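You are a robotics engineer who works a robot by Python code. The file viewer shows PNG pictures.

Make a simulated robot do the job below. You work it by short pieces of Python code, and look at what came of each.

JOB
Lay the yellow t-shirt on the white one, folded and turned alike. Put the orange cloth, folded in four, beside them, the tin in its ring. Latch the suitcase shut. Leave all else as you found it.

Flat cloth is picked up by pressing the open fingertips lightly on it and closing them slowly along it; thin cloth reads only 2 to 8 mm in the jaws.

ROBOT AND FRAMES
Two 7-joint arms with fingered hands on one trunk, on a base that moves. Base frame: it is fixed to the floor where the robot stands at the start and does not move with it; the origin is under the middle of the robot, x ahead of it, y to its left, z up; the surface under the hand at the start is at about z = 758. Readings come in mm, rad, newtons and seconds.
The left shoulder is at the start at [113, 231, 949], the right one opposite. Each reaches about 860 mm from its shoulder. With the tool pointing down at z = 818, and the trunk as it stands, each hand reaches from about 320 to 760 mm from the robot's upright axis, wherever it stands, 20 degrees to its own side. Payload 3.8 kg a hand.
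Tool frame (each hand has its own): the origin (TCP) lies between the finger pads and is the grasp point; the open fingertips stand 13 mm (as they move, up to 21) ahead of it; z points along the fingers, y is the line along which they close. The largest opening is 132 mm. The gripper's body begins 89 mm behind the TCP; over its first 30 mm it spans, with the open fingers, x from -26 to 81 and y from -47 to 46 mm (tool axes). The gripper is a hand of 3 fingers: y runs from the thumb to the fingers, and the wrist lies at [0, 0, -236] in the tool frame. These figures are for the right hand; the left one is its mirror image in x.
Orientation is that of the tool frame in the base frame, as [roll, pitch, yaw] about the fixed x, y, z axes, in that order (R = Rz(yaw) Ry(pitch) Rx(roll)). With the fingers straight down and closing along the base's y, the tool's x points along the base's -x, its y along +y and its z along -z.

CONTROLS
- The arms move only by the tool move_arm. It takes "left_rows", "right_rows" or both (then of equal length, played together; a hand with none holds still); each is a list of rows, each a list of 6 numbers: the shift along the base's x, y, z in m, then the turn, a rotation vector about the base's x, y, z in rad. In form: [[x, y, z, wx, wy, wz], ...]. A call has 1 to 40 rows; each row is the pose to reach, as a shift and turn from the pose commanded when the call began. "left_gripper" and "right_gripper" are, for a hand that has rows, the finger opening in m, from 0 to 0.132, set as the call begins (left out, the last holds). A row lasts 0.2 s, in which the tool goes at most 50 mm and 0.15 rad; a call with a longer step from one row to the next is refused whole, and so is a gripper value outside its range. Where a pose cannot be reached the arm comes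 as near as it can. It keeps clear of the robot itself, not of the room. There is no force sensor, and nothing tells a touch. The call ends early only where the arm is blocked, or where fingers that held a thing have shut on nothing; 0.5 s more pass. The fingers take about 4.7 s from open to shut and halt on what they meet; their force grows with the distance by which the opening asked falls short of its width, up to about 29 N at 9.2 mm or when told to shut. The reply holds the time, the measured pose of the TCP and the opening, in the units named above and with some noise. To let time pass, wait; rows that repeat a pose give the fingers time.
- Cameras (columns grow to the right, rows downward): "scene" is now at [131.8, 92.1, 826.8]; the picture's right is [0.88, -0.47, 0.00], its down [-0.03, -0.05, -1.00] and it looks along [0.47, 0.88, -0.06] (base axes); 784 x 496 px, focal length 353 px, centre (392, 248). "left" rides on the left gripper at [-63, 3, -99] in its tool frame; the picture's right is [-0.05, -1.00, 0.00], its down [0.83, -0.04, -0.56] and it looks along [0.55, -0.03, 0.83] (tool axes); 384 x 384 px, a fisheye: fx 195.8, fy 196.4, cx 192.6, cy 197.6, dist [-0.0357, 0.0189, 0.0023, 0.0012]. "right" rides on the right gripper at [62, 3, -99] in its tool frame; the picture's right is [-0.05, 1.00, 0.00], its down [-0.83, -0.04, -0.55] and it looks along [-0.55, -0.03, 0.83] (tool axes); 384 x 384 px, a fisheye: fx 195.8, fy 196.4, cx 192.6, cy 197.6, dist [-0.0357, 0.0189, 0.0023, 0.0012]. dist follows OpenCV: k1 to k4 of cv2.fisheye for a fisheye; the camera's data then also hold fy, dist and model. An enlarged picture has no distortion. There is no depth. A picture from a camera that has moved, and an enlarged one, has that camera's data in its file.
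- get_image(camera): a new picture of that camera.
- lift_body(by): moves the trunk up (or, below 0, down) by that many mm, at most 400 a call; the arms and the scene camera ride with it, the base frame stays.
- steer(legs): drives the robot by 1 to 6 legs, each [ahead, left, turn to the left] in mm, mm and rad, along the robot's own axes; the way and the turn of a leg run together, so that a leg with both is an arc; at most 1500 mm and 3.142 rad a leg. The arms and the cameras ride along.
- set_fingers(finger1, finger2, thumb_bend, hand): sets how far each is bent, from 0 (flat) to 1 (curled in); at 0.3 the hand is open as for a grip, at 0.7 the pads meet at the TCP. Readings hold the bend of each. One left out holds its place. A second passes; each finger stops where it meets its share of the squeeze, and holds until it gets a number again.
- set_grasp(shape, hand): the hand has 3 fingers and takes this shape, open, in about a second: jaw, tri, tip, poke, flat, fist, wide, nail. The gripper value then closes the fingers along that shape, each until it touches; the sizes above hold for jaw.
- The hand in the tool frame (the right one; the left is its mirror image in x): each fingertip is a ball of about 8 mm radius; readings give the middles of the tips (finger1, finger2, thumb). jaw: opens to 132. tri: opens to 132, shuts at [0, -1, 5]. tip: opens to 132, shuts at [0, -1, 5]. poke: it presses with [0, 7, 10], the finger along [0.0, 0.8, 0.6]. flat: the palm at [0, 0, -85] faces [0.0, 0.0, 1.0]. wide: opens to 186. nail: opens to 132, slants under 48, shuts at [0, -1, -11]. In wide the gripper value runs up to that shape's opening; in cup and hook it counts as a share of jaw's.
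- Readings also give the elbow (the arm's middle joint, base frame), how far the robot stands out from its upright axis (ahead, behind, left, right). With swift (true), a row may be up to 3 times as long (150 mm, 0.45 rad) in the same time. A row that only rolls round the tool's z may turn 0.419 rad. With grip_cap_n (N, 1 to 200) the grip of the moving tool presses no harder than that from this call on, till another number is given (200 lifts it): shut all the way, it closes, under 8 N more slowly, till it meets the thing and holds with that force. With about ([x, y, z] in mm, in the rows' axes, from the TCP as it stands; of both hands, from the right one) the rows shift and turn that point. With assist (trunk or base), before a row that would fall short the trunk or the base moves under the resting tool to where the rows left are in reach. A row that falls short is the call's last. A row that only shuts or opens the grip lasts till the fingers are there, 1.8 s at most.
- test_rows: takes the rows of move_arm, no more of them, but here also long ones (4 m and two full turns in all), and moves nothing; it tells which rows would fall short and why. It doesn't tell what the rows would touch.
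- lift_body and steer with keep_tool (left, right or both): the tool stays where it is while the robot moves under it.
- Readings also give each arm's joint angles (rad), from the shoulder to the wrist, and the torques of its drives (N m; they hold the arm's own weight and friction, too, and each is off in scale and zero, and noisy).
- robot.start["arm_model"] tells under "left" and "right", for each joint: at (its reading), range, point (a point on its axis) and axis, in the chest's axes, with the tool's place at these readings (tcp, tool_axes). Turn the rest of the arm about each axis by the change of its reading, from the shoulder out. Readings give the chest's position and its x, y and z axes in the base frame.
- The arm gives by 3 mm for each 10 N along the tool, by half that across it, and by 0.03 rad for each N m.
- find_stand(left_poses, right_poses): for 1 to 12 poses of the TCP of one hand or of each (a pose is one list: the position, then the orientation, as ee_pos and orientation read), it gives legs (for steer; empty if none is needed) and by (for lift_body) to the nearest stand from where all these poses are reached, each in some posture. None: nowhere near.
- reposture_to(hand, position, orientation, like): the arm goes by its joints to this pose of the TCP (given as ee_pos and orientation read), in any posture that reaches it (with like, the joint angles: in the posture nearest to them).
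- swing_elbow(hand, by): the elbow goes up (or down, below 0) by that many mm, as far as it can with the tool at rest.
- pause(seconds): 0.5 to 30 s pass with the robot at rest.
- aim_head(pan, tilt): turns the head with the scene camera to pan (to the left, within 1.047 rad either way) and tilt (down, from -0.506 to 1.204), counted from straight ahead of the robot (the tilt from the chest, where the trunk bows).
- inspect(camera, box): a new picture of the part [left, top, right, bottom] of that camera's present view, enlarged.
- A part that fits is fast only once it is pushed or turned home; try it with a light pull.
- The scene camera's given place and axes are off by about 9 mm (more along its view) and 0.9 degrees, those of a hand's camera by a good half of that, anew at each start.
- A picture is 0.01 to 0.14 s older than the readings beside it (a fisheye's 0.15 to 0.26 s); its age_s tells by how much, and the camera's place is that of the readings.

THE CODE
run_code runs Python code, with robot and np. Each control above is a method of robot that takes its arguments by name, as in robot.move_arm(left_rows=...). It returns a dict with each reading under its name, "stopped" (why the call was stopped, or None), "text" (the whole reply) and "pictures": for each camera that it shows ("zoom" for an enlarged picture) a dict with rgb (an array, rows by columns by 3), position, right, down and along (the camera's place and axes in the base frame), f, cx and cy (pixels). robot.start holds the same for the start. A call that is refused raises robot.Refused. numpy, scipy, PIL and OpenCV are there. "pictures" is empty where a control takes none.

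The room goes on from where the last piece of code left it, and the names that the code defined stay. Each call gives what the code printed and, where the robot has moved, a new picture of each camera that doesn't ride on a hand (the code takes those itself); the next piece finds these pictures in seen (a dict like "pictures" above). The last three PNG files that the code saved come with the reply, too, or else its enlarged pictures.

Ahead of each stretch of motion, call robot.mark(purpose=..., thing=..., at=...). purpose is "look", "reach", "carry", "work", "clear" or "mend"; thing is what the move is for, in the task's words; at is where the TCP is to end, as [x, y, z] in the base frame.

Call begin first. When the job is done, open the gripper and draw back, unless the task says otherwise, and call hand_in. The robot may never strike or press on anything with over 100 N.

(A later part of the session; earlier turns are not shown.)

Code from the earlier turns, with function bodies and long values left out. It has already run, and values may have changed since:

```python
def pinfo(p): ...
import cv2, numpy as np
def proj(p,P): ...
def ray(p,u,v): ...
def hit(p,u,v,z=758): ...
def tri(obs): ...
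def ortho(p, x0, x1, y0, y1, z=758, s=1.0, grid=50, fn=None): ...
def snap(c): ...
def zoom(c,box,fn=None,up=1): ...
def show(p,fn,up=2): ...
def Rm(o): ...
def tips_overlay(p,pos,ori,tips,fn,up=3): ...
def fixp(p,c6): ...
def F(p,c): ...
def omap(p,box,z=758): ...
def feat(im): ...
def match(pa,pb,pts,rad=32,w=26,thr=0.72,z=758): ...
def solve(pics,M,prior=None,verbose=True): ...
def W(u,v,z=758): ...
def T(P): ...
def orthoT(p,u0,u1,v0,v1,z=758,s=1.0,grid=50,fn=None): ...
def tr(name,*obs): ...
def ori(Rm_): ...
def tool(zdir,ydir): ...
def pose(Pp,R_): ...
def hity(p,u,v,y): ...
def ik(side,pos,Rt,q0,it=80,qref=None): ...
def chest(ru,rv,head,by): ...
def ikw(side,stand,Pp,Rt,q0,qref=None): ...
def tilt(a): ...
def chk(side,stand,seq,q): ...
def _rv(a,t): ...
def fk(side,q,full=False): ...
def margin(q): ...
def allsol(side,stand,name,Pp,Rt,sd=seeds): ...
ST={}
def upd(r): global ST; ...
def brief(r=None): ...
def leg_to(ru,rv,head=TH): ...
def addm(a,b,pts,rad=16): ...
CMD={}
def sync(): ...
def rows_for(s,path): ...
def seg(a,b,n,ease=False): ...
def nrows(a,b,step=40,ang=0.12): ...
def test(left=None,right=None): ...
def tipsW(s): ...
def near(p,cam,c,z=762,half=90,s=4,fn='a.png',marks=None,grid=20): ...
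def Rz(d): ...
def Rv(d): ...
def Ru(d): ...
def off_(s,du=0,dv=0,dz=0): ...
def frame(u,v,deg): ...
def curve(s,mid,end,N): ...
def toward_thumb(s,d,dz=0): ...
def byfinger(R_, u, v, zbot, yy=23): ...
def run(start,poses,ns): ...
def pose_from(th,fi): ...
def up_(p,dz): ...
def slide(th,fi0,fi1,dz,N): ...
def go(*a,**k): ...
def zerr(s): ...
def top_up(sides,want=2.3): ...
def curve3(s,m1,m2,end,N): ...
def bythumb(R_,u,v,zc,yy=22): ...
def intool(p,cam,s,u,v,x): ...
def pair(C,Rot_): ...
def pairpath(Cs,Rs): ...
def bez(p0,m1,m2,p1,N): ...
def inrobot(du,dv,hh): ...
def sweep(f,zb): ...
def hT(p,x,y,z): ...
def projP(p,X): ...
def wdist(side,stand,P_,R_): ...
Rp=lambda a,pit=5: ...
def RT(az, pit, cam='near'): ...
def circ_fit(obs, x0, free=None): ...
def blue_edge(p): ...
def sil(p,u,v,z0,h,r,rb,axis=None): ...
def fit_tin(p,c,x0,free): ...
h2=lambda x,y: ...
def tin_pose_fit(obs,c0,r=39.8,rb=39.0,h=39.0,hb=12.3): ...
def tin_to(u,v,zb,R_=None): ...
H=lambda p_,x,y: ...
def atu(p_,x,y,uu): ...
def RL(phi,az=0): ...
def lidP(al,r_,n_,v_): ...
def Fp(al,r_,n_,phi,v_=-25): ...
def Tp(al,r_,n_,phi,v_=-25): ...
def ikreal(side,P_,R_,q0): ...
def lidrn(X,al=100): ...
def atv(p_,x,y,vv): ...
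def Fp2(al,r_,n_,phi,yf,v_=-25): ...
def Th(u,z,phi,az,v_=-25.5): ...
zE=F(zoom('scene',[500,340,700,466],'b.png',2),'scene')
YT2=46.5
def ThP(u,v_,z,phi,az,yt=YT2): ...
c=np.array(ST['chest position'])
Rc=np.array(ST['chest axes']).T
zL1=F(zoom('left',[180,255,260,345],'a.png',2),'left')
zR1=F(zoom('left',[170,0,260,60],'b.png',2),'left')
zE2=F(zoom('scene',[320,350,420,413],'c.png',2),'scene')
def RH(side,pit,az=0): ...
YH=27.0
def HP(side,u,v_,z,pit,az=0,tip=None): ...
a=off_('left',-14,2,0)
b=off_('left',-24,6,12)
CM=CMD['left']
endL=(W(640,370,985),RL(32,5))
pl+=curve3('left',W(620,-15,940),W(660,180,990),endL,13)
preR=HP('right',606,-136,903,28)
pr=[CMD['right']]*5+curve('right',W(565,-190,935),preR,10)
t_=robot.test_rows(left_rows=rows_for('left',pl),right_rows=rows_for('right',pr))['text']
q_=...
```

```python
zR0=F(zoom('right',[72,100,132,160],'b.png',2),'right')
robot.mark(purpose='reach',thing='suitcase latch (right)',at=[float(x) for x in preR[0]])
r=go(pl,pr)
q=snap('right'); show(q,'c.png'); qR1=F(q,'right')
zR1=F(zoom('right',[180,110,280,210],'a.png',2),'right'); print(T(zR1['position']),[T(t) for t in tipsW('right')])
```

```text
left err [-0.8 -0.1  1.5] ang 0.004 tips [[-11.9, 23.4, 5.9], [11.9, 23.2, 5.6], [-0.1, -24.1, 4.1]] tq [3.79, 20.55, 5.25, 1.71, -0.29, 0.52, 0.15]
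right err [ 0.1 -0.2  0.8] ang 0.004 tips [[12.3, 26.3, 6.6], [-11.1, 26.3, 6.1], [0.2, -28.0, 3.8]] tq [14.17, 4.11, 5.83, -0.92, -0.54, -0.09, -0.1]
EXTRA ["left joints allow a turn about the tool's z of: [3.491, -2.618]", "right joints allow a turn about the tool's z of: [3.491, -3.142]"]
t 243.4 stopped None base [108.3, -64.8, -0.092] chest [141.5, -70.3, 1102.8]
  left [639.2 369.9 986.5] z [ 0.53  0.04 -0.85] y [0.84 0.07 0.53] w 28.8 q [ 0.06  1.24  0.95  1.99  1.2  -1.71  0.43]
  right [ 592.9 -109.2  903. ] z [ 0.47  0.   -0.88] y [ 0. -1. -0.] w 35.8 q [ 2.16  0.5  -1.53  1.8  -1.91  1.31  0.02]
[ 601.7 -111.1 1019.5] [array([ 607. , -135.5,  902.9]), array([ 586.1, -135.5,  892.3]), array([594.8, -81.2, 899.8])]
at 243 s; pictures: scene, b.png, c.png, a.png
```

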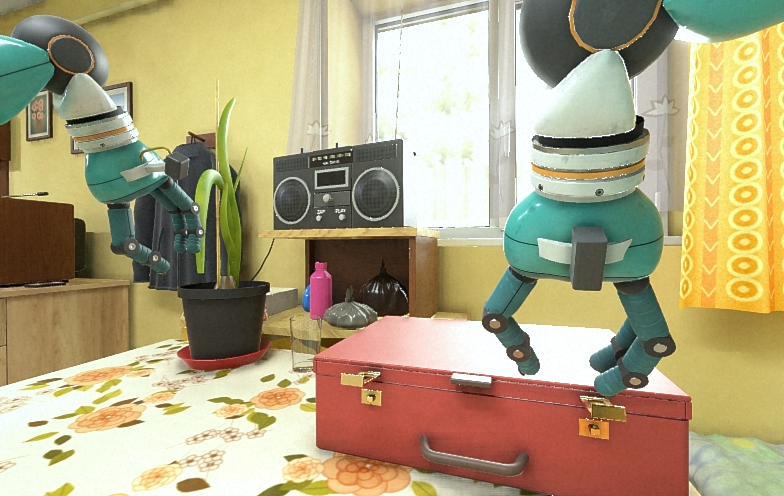

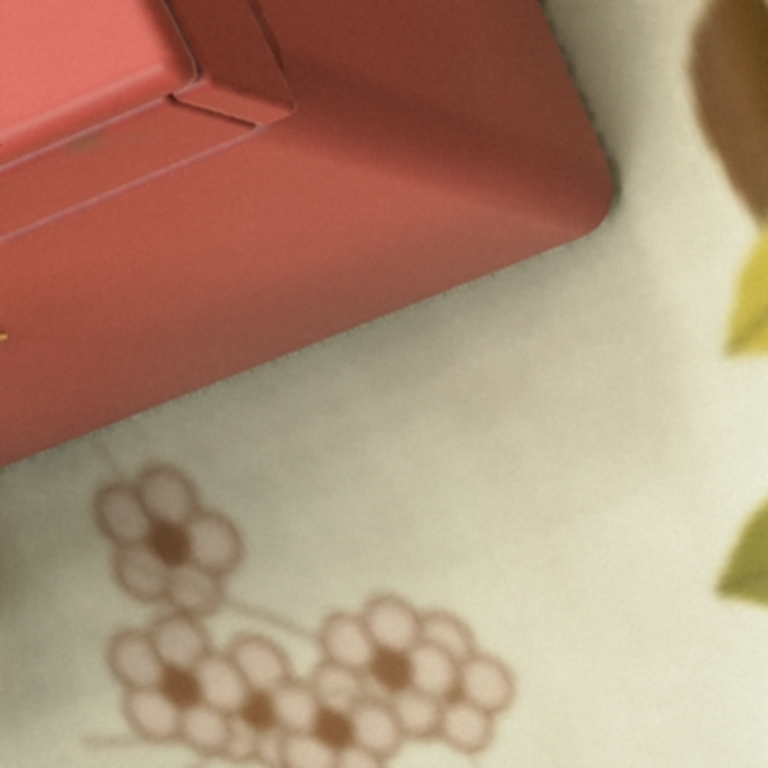

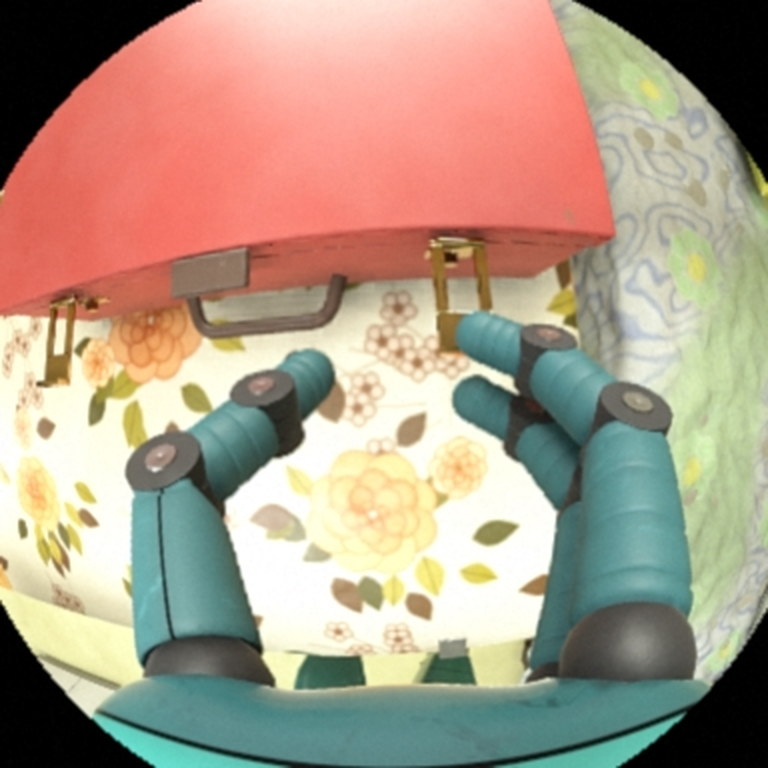

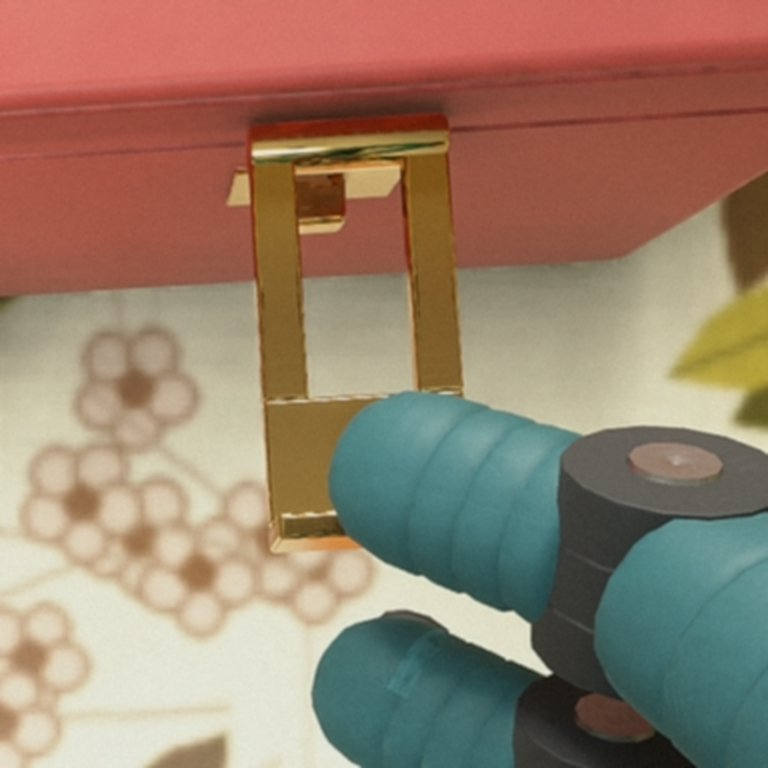

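```python
tr('flower',H(zR0,168,545),H(zR1,134,387)); tr('flower2',H(zR0,180,687),H(zR1,82,502)); tr('lid corner top',H(zR0,196,78),H(qR1,613,236))
zE3=F(zoom('scene',[560,330,700,440],'b.png',2),'scene')
for z in (850,853,856):
    print(z,'hinge L/R',T(hit(zR1,249/2,145/2,z)),T(hit(zR1,449/2,134/2,z)),'lip L',T(hit(zR1,277/2,543/2,z+15)),'win end',T(hit(zR1,268/2,401/2,z+5.5)))
for z in (758,761): print('wall foot',T(hit(zR1,150/2,286/2,z)),T(hit(zR1,600/2,260/2,z)))
print('left hasp from here',T(hit(qR1,50/2,305/2,853)),T(hit(qR1,76/2,298/2,853)))
```

```text
flower [ 632.9 -114.4  755.1] [1.5 1.5]
flower2 [ 610.7 -103.   754.8] [1.2 1.2]
lid corner top [ 654.4 -214.6  863.2] [1.5 1.5]
850 hinge L/R [ 652.  -128.9  850. ] [ 652.1 -154.   850. ] lip L [ 601.9 -129.3  865. ] win end [ 619.5 -129.8  855.5]
853 hinge L/R [ 651.1 -128.6  853. ] [ 651.2 -153.2  853. ] lip L [ 601.9 -128.9  868. ] win end [ 619.2 -129.4  858.5]
856 hinge L/R [ 650.2 -128.3  856. ] [ 650.3 -152.5  856. ] lip L [ 601.9 -128.5  871. ] win end [ 618.8 -129.1  861.5]
wall foot [ 653.5 -118.3  758. ] [ 654.2 -206.2  758. ]
wall foot [ 652.9 -118.2  761. ] [ 653.6 -205.1  761. ]
left hasp from here [648.5  95.1 853. ] [648.4  68.8 853. ]
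at 243 s; pictures: b.png
```

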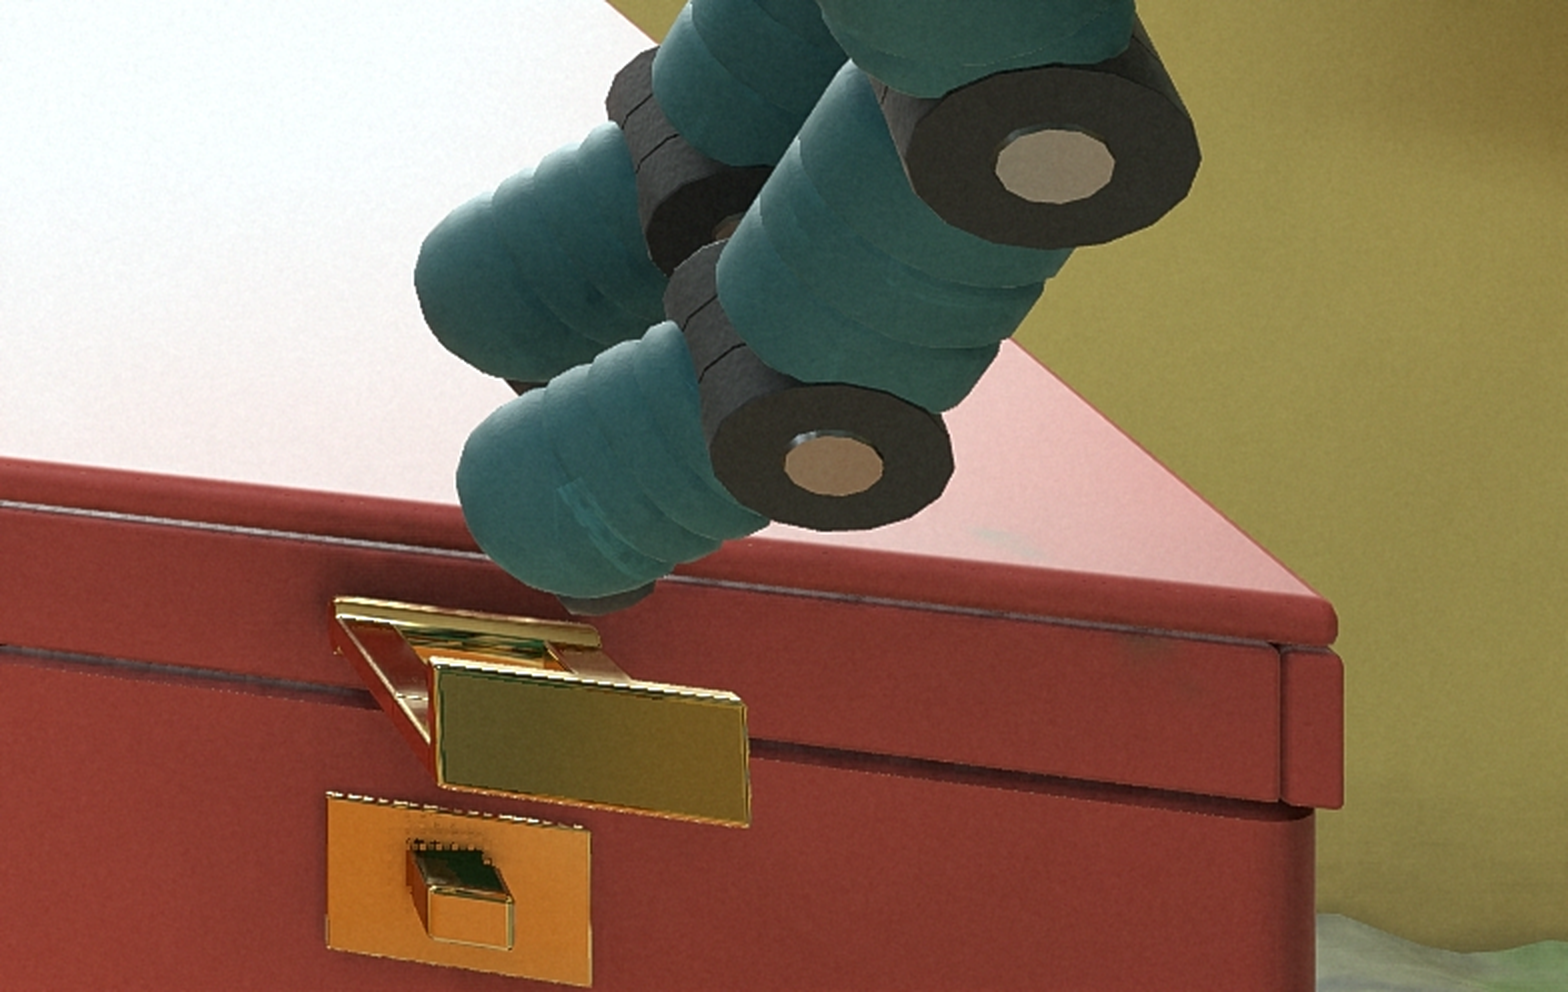

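```python
tf=T(tipsW('right')[0]); tn=T(tipsW('right')[1])
a1=atu(zE3,503,288,tf[0]); a2=atu(zE3,553,492,tn[0]); print(a1,tf,a2,tn); dlt=((tf-a1)+(tn-a2))/2; print('offset',dlt)
for nm,xy,uu in [('hinge L',(335,625),651),('hinge R',(600,648),651),('lip top L',(433,660),602),('lip top R',(743,697),602),('lip bot L',(440,788),600.5),('staple bot',(470,945),645),('rim',(900,770),653.5)]:
    print(nm,atu(zE3,*xy,uu)+dlt)
```

```text
[ 607.  -135.3  903.2] [ 607.  -135.5  902.9] [ 586.1 -134.8  893. ] [ 586.1 -135.5  892.3]
offset [ 0.   -0.45 -0.5 ]
hinge L [ 651.   -129.15  853.5 ]
hinge R [ 651.   -152.75  854.5 ]
lip top L [ 602.   -129.35  870.9 ]
lip top R [ 602.   -152.65  871.1 ]
lip bot L [ 600.5  -129.55  860.4 ]
staple bot [ 645.   -140.15  825.6 ]
rim [ 653.5  -178.85  845.1 ]
at 243 s; pictures: none, as the robot has not moved
```

```python
def hasp_pose(hg,th,yf=8.0,h=49.0,o=17.4,pit=28,az=0):
    t=np.radians(th); u=hg[0]-h*np.sin(t)-o*np.cos(t); z=hg[2]-h*np.cos(t)+o*np.sin(t)
    return HP('right',u,hg[1],z,pit,az,tip=np.array([12.2,yf,5.5]))
hgR=(651,-140.5,853.5)
ths=[(118,24),(112,21.2),(106,18.4),(99,15.6),(88,12.8),(75,10),(62,8),(49,8),(36,8),(24,8),(14,8),(7,8)]
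pr=[hasp_pose(hgR,t,yf) for t,yf in ths]
t_=robot.test_rows(right_rows=rows_for('right',pr))['text']; print(t_)
robot.mark(purpose='work',thing='suitcase latch (right)',at=[float(x) for x in hasp_pose(hgR,0)[0]])
r=go(None,pr,None,0)
print([T(t) for t in tipsW('right')])
q=snap('right'); zR2=F(zoom('right',[140,90,260,210],'a.png',2),'right'); zE3=F(zoom('scene',[530,360,700,467],'b.png',2),'scene')
```

```text
every row is in reach
right fingertips at the last pose, as now bent (base frame): [[646.0, -47.0, 807.0], [625.0, -51.0, 796.0], [625.0, 4.0, 804.0]]
right err [ 0.1 -0.8  0.7] ang 0.003 tips [[12.5, 3.0, 5.0], [-12.2, 3.6, 4.8], [-0.1, -5.3, 3.3]] tq [14.51, 3.43, 5.71, -0.34, -0.5, -0.03, -0.07]
EXTRA ["right joints allow a turn about the tool's z of: [3.665, -3.316]"]
t 246.1 stopped None base [108.3, -64.9, -0.092] chest [142.1, -70.3, 1101.4]
  left [639.4 369.4 986. ] z [ 0.53  0.05 -0.85] y [0.84 0.07 0.53] w 28.8 q [ 0.07  1.25  0.95  1.99  1.2  -1.72  0.44]
  right [ 614.5 -133.3  806.8] z [ 0.47 -0.   -0.88] y [-0. -1.  0.] w 0.0 q [ 2.02  0.47 -1.66  1.72 -2.09  1.18  0.03]
[array([ 627.9, -136.3,  808.3]), array([ 606. , -137. ,  796.8]), array([ 615.9, -128. ,  803.8])]
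at 246 s; pictures: scene, a.png, b.png
```

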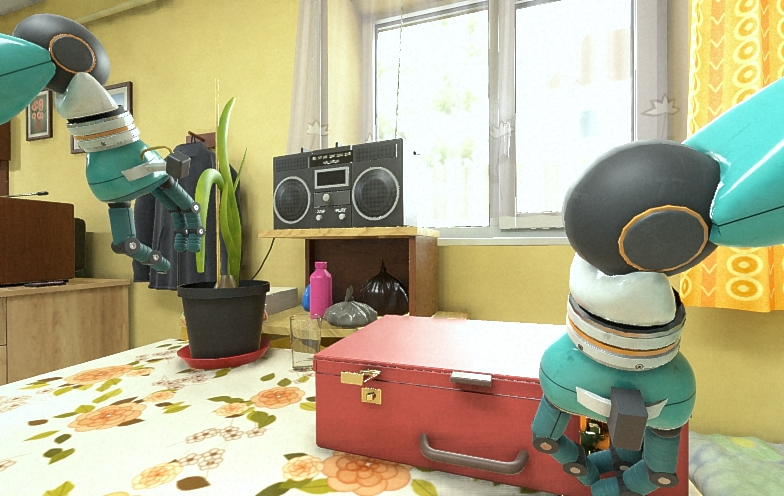

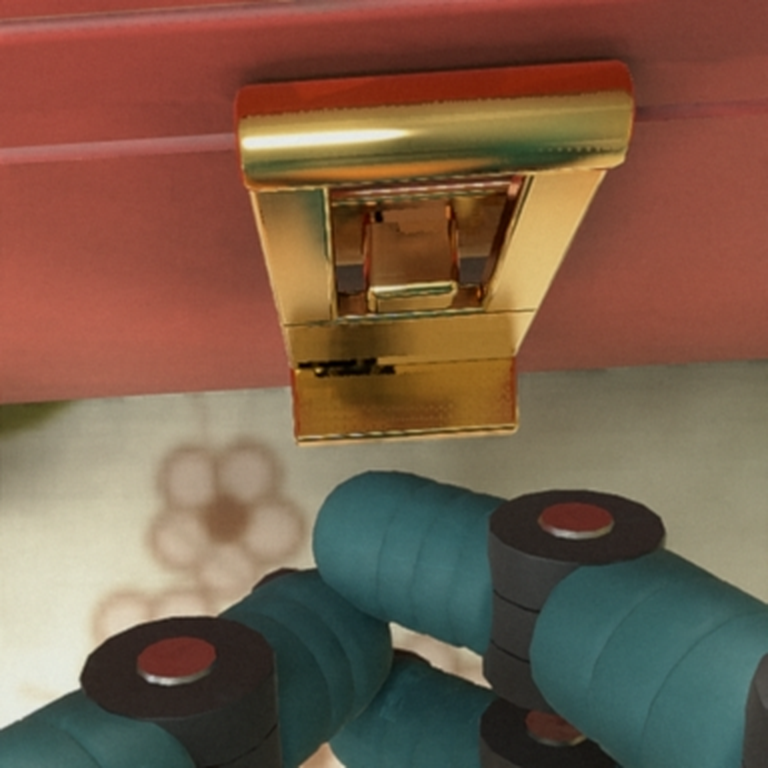

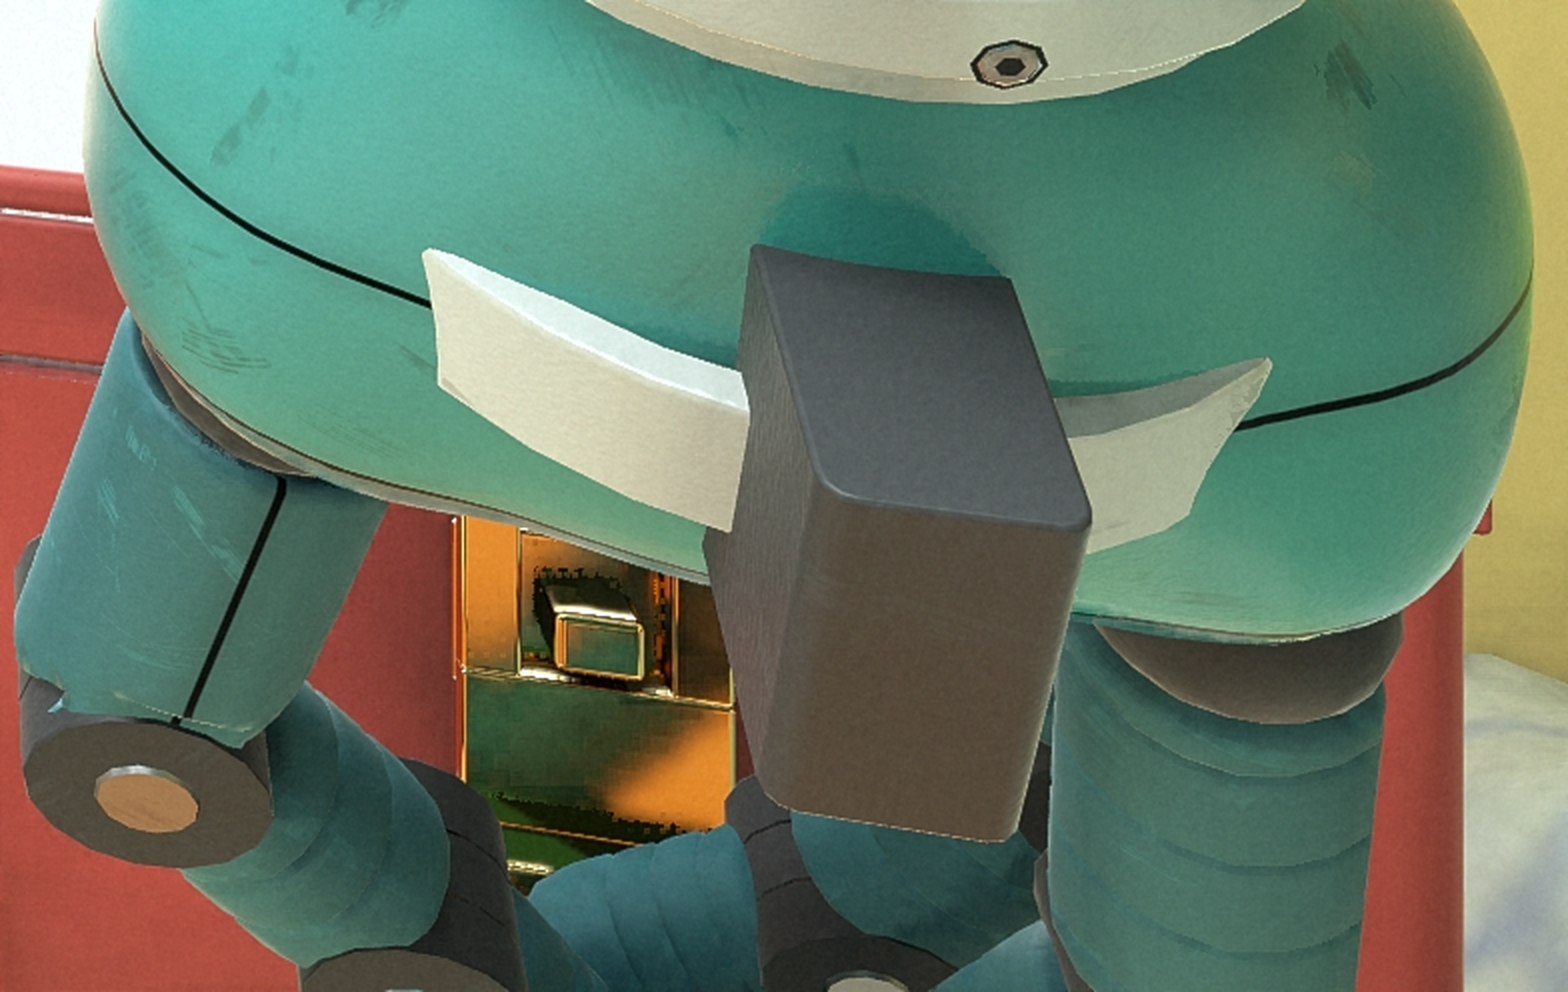

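```python
print('cam',T(zR2['position']))
for z in (852,854,856): print(z,'hinge',T(hit(zR2,238/2,140/2,z)),T(hit(zR2,632/2,112/2,z)))
for nm,xy,z in [('lip edge L',(298,440),804),('lip edge R',(517,430),804),('lip root L',(292,365),805),('win end L',(284,326),822.5),('win end R',(535,311),822.5),('staple tip',(412,290),831),('wall foot',(200,391),758),('wall foot',(650,364),758),('rim',(120,155),845),('rim',(700,110),845)]:
    print(nm,T(hit(zR2,xy[0]/2,xy[1]/2,z)))
```

```text
cam [ 623.1 -134.3  923.5]
852 hinge [ 652.2 -128.1  852. ] [ 652.6 -153.3  852. ]
854 hinge [ 651.3 -128.3  854. ] [ 651.7 -152.7  854. ]
856 hinge [ 650.5 -128.4  856. ] [ 650.9 -152.2  856. ]
lip edge L [ 639.8 -128.9  804. ]
lip edge R [ 639.8 -152.9  804. ]
lip root L [ 647.7 -128.6  805. ]
win end L [ 647.6 -128.9  822.5]
win end R [ 647.8 -152.   822.5]
staple tip [ 647.9 -140.2  831. ]
wall foot [ 654.2 -112.2  758. ]
wall foot [ 655.  -180.3  758. ]
rim [ 654.4 -119.1  845. ]
rim [ 655.4 -159.8  845. ]
at 246 s; pictures: none, as the robot has not moved
```

```python
tq0=np.array(ST['right_joint torques'])
pr=[hasp_pose(hgR,2,4.0),hasp_pose(hgR,-1,4.0),hasp_pose(hgR,-2.5,4.0)]
r=go(None,pr)
print([T(t) for t in tipsW('right')],'err',T(np.array(ST['right_ee_pos'])-CMD['right'][0]),np.round(np.array(ST['right_joint torques'])-tq0,2))
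zR3=F(zoom('right',[140,90,260,210],'a.png',2),'right'); zE3=F(zoom('scene',[530,360,700,467],'b.png',2),'scene')
```

```text
right err [-1.7  0.   1.3] ang 0.002 tips [[11.8, 3.2, 4.0], [-12.2, 3.6, 4.8], [-0.2, -5.7, 3.7]] tq [15.18, 4.81, 5.88, -1.2, -1.12, -0.14, -0.04]
EXTRA ["right joints allow a turn about the tool's z of: [3.665, -3.491]"]
t 247.1 stopped None base [108.3, -64.9, -0.092] chest [141.7, -70.4, 1101.4]
  left [639.  369.3 986.2] z [ 0.53  0.05 -0.85] y [0.84 0.07 0.53] w 28.8 q [ 0.07  1.25  0.95  1.99  1.2  -1.72  0.44]
  right [ 620.7 -136.5  804.2] z [ 0.47 -0.   -0.88] y [ 0. -1.  0.] w 0.0 q [ 2.01  0.48 -1.66  1.7  -2.09  1.16  0.01]
[array([ 633. , -139.7,  806.2]), array([ 612.2, -140.1,  794.2]), array([ 622.3, -130.8,  800.8])] err [-1.7  0.   1.3] [ 0.67  1.38  0.17 -0.86 -0.62 -0.11  0.03]
at 247 s; pictures: scene, a.png, b.png
```

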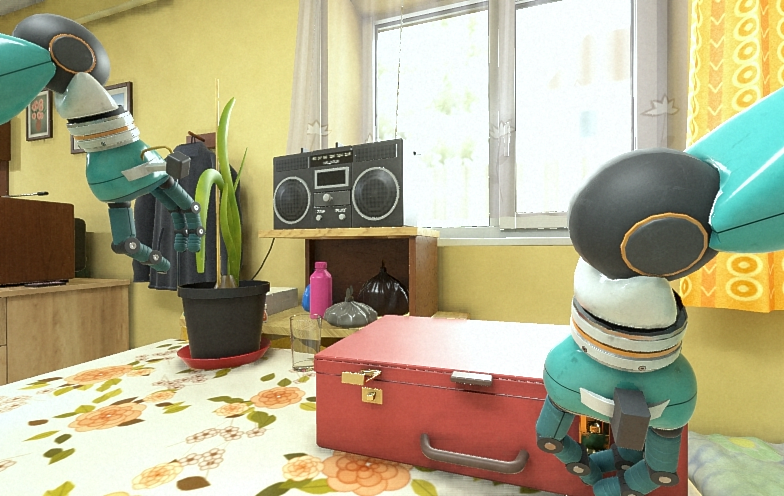

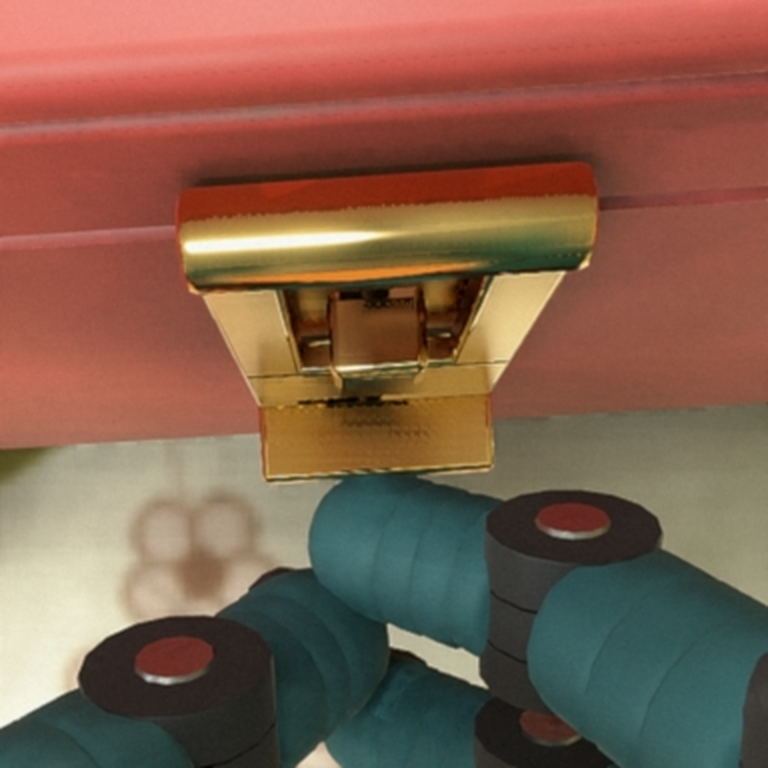

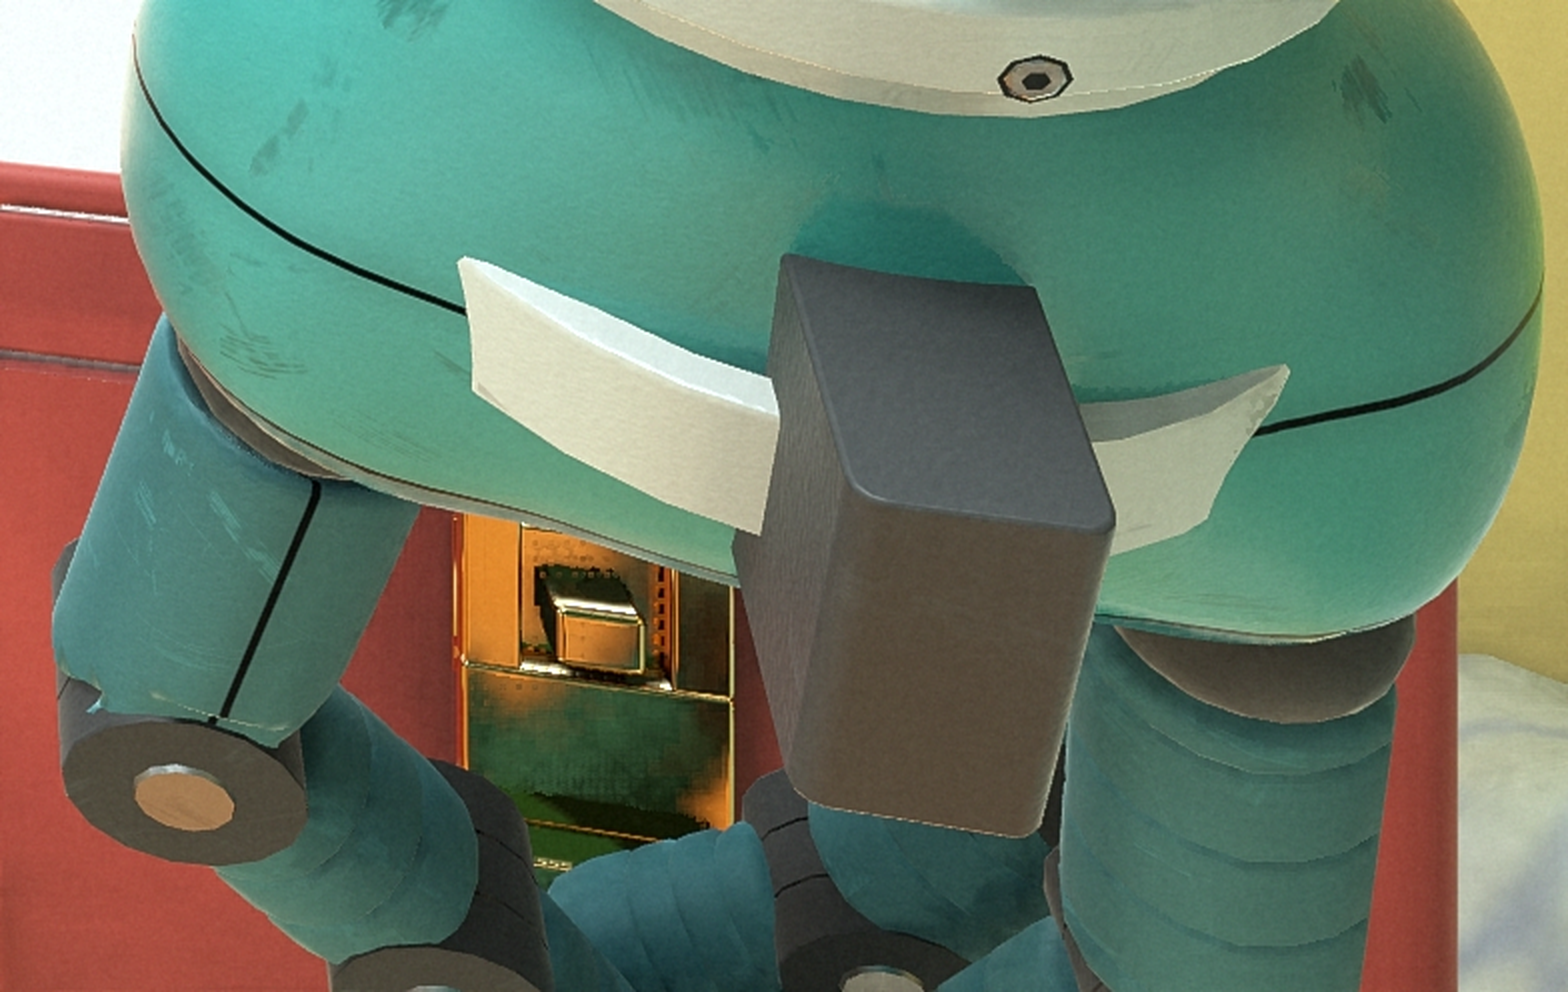

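```python
print('hinge',T(hit(zR3,178/2,238/2,854)),T(hit(zR3,597/2,213/2,854)))
for nm,xy,z in [('lip edge L',(267,479),804),('lip edge R',(493,467),804),('win end L',(250,377),822.5),('staple tip',(380,372),831),('wall foot',(150,441),758),('wall foot',(650,410),758),('rim',(90,240),845),('rim',(700,198),845)]:
    print(nm,T(hit(zR3,xy[0]/2,xy[1]/2,z)))
preL2=HP('right',606,82,900,28,10,tip=np.array([12.2,3.5,4.5]))
a=off_('right',-14,0,2); CM=CMD['right']; CMD['right']=a
pr=[a]+curve3('right',W(575,-130,880),W(575,-20,930),preL2,10); CMD['right']=CM
hgL=(648.5,82,853.5)
tail=[hasp_pose(hgL,t,3.5,az=10) for t in (100,70,40,10,-2)]
print([T(x[0]).round().tolist() for x in pr])
test(right=pr+tail)
q_=np.array(ST['right_joint angles'])
for x in pr[1::3]+tail:
    q_,e,a_=ikreal('right',x[0],x[1],q_); print(T(x[0]),np.round(q_,2),round(e,1),T(c+Rc@fk('right',q_,True)[2][3]),'wrist',T(x[0]-236*x[1][:,2]))
print('left wrist',T(CMD['left'][0]-236*CMD['left'][1][:,2]),T(ST['left_elbow']))
```

```text
hinge [ 651.4 -127.7  854. ] [ 651.6 -153.   854. ]
lip edge L [ 642.  -128.6  804. ]
lip edge R [ 642.2 -152.9  804. ]
win end L [ 649.2 -128.9  822.5]
staple tip [ 647.4 -140.4  831. ]
wall foot [ 653.3 -107.6  758. ]
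wall foot [ 654.4 -182.5  758. ]
rim [ 654.5 -120.3  845. ]
rim [ 655.1 -162.1  845. ]
[[608.0, -136.0, 805.0], [599.0, -132.0, 827.0], [592.0, -121.0, 846.0], [587.0, -106.0, 864.0], [583.0, -86.0, 879.0], [581.0, -63.0, 892.0], [581.0, -37.0, 901.0], [582.0, -8.0, 906.0], [584.0, 21.0, 908.0], [588.0, 52.0, 905.0], [593.0, 83.0, 898.0]]
every row is in reach
right fingertips at the last pose, as now bent (base frame): [[608.0, 190.0, 806.0], [589.0, 183.0, 794.0], [595.0, 195.0, 801.0]]
[ 599.4 -131.6  826.6] [ 2.05  0.5  -1.64  1.79 -2.07  1.2   0.04] 0.0 [ 424.8 -408.1 1135.2] wrist [ 488.6 -133.5 1035. ]
[583.3 -86.1 879.3] [ 2.15  0.44 -1.56  1.79 -1.95  1.27  0.02] 0.0 [ 427.  -379.1 1165.1] wrist [ 472.8  -93.8 1087.7]
[582.   -8.5 906.3] [ 2.22  0.25 -1.49  1.6  -1.88  1.3  -0.05] 0.0 [ 428.7 -312.1 1173.3] wrist [ 472.   -22.  1114.7]
[592.7  83.2 898.2] [ 2.25 -0.03 -1.47  1.21 -1.84  1.27 -0.2 ] 0.1 [ 413.6 -223.1 1153.4] wrist [ 483.6   64.  1106.6]
[589.5  83.1 878.3] [ 2.22 -0.05 -1.5   1.22 -1.87  1.25 -0.17] 0.0 [ 414.4 -222.3 1143.1] wrist [ 480.4   63.9 1086.6]
[582.7  83.1 852.2] [ 2.19 -0.06 -1.54  1.24 -1.91  1.22 -0.13] 0.0 [ 414.9 -221.1 1129.8] wrist [ 473.6   63.9 1060.6]
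[589.9  83.1 826.3] [ 2.14 -0.09 -1.57  1.19 -1.93  1.18 -0.14] 0.0 [ 413.7 -216.9 1113.1] wrist [ 480.8   63.9 1034.7]
[609.1  83.1 807.4] [ 2.1  -0.13 -1.59  1.07 -1.94  1.14 -0.21] 0.0 [ 410.4 -209.7 1097.2] wrist [ 500.    63.9 1015.8]
[619.1  83.1 803.1] [ 2.09 -0.15 -1.6   1.01 -1.93  1.12 -0.25] 0.0 [ 408.4 -205.8 1091.9] wrist [ 509.9   63.9 1011.4]
left wrist [ 515.4  359.1 1185.1] [ 286.6  438.9 1009.9]
at 247 s; pictures: scene
```

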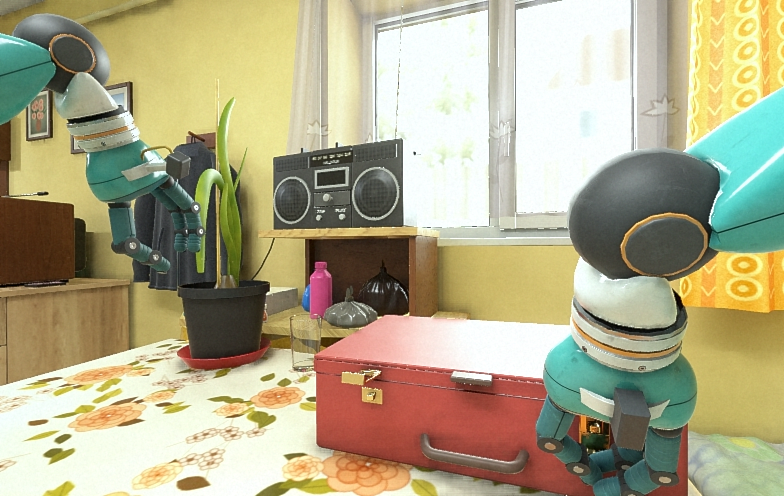

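```python
robot.mark(purpose='reach',thing='suitcase latch (left)',at=[float(x) for x in preL2[0]])
r=go(None,pr)
q=snap('right'); qR4=F(q,'right'); zR4=F(zoom('right',[150,105,250,205],'a.png',2),'right'); print([T(t) for t in tipsW('right')])
zE4=F(zoom('scene',[305,330,425,410],'b.png',2),'scene'); zE5=F(zoom('scene',[540,380,660,456],'c.png',1),'scene')
```

```text
right err [-0.1 -0.2  1.5] ang 0.006 tips [[12.6, 2.8, 5.1], [-12.2, 3.6, 4.8], [0.0, -4.7, 3.5]] tq [12.95, 6.36, 4.76, -1.15, -0.52, -0.16, -0.04]
EXTRA ["right joints allow a turn about the tool's z of: [3.665, -2.793]"]
t 249.8 stopped None base [108.3, -64.8, -0.092] chest [142.0, -70.2, 1101.6]
  left [639.4 369.4 986.1] z [ 0.53  0.05 -0.85] y [0.84 0.07 0.53] w 28.8 q [ 0.06  1.25  0.95  1.99  1.2  -1.72  0.44]
  right [592.6  83.1 899.7] z [ 0.47  0.08 -0.88] y [ 0.18 -0.98  0.  ] w 0.0 q [ 2.26 -0.03 -1.47  1.22 -1.84  1.27 -0.2 ]
[array([606.4,  82.7, 901.2]), array([584.9,  78. , 889.7]), array([593.4,  88. , 896.6])]
at 250 s; pictures: scene, a.png, b.png, c.png
```

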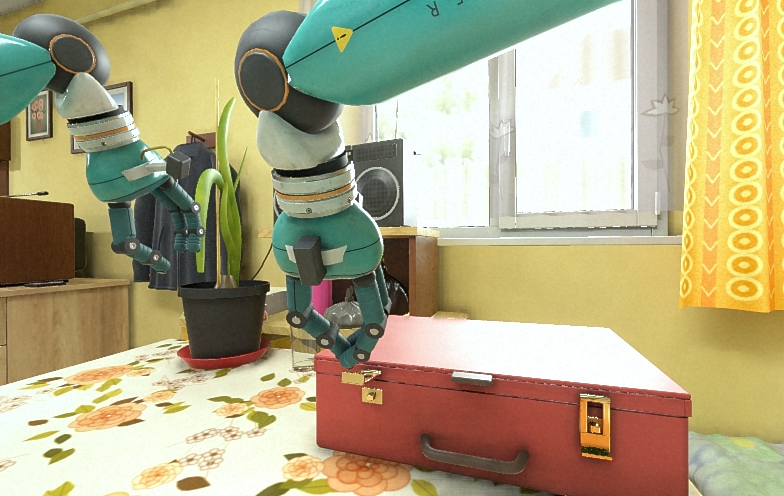

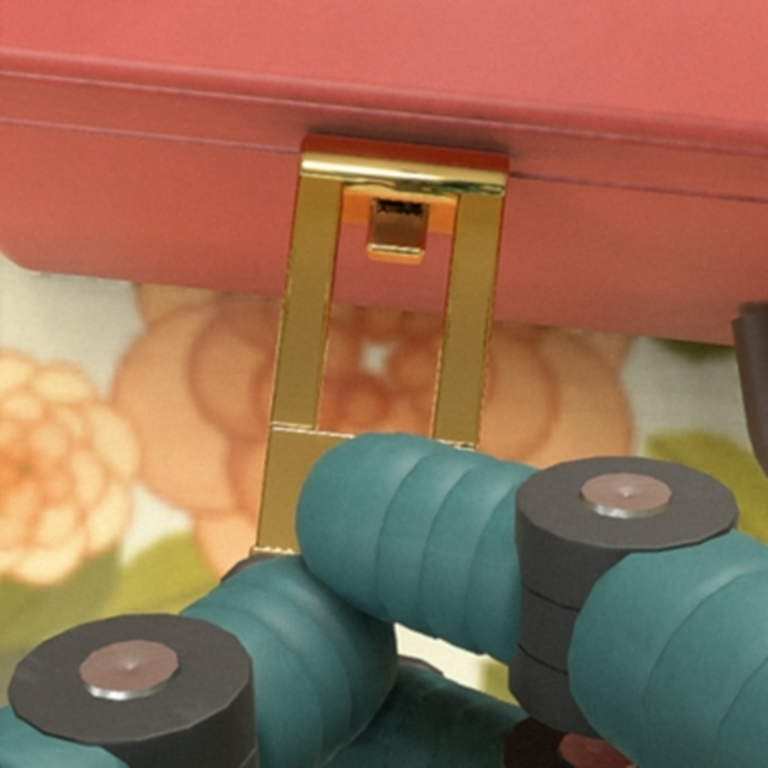

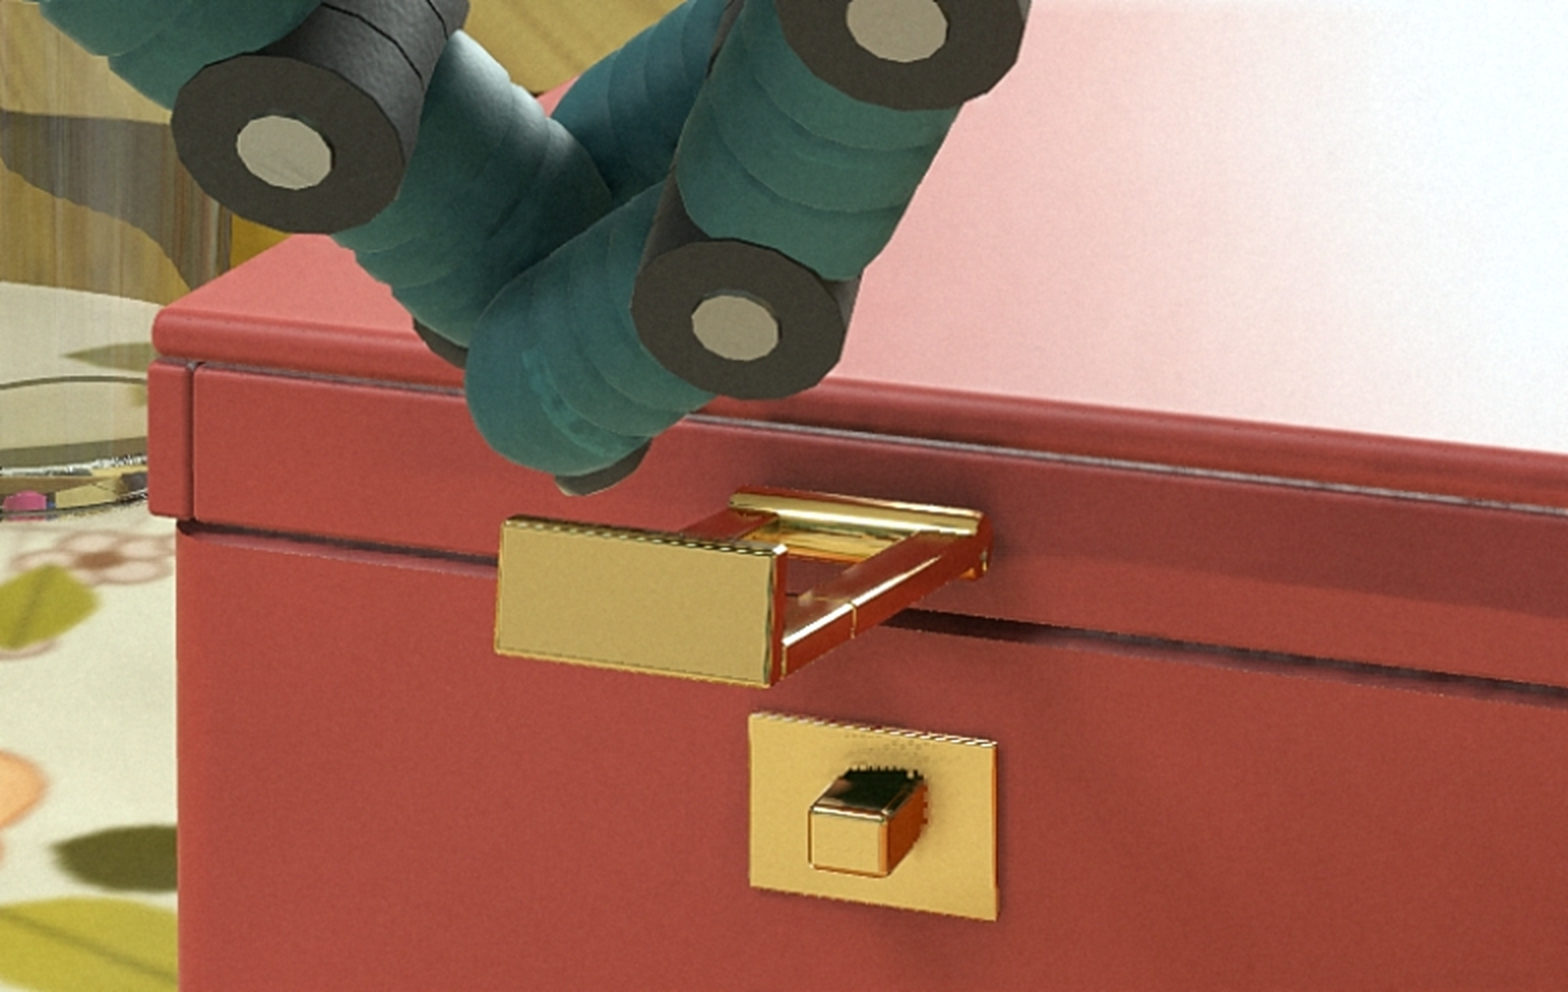

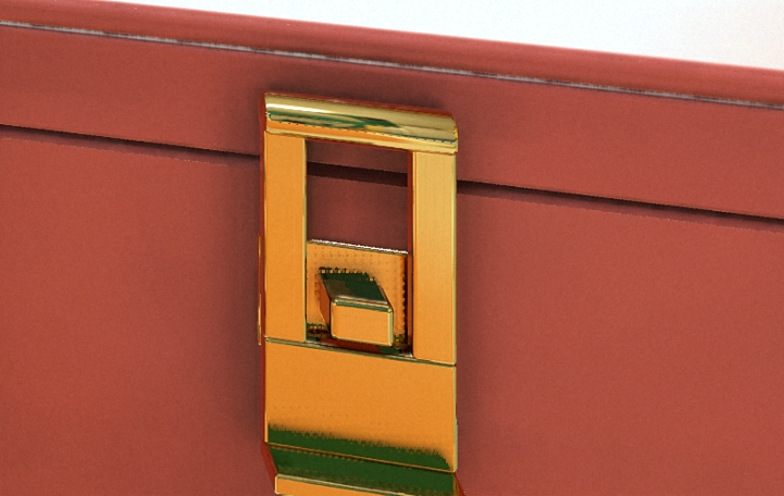

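```python
for z in (852,854,856): print(z,'hinge',T(hit(zR4,301/2,160/2,z)),T(hit(zR4,507/2,182/2,z)),'win end',T(hit(zR4,271/2,426/2,z+5.5)))
print('wall foot',T(hit(zR4,150/2,283/2,758)),T(hit(zR4,650/2,336/2,758)))
tn=T(tipsW('right')[1]); a2=atu(zE4,555,385,tn[0]); dlt=tn-a2; print(a2,tn,dlt)
for nm,xy,uu in [('hinge R',(980,545),647.5),('lip top L',(505,517),598.5),('lip top R',(778,545),598.5)]: print(nm,atu(zE4,*xy,uu)+dlt)
print('right hasp lip-to-wall now:',[atu(zE5,2*x,2*y,u_) for x,y,u_ in [(265,115,651),(266,338,649.5),(266,443,649.5),(277,480,642)]])
```

```text
852 hinge [650.1  96.  852. ] [650.7  71.6 852. ] win end [618.3  95.1 857.5]
854 hinge [649.5  95.9 854. ] [650.1  71.7 854. ] win end [618.1  94.9 859.5]
856 hinge [648.9  95.7 856. ] [649.5  71.8 856. ] win end [617.9  94.8 861.5]
wall foot [652.2 128.6 758. ] [654.7  34.3 758. ]
[584.9  77.2 887.7] [584.9  78.  889.7] [0.  0.8 2. ]
hinge R [647.5  68.  856.9]
lip top L [598.5  89.4 873.8]
lip top R [598.5  65.8 874.2]
right hasp lip-to-wall now: [array([ 651. , -128.9,  854.2]), array([ 649.5, -128.7,  823.3]), array([ 649.5, -128.7,  808.4]), array([ 642. , -128.9,  807.4])]
at 250 s; pictures: none, as the robot has not moved
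```

```python
hgL=(649.7,83.0,854.0)
pr=[hasp_pose(hgL,t,3.5,az=10) for t in (108,99,88,75,62,49,36,24,14,7,2,-1,-2.5)]
robot.mark(purpose='work',thing='suitcase latch (left)',at=[float(x) for x in pr[-1][0]])
r=go(None,pr)
print([T(t) for t in tipsW('right')],'err',T(np.array(ST['right_ee_pos'])-CMD['right'][0]))
zR5=F(zoom('right',[140,90,260,210],'a.png',2),'right'); zE6=F(zoom('scene',[305,350,425,440],'b.png',2),'scene')
```

```text
right err [-1.6 -0.1  1.3] ang 0.006 tips [[12.3, 2.2, 4.1], [-12.2, 3.6, 4.8], [-0.1, -5.9, 3.6]] tq [14.33, 5.27, 4.23, -2.15, -0.95, -0.22, -0.09]
EXTRA ["right joints allow a turn about the tool's z of: [3.665, -2.793]"]
t 252.7 stopped None base [108.3, -64.9, -0.092] chest [141.7, -70.3, 1101.6]
  left [639.1 369.4 986.2] z [ 0.53  0.05 -0.85] y [0.84 0.07 0.53] w 28.8 q [ 0.06  1.25  0.95  1.99  1.2  -1.72  0.44]
  right [619.1  84.1 804.7] z [ 0.46  0.09 -0.88] y [ 0.18 -0.98 -0.  ] w 0.0 q [ 2.09 -0.15 -1.6   1.02 -1.93  1.12 -0.25]
[array([632.1,  84.2, 806.9]), array([611.4,  79. , 794.7]), array([619.6,  90.2, 801.5])] err [-1.6 -0.1  1.3]
at 253 s; pictures: scene, a.png, b.png
```

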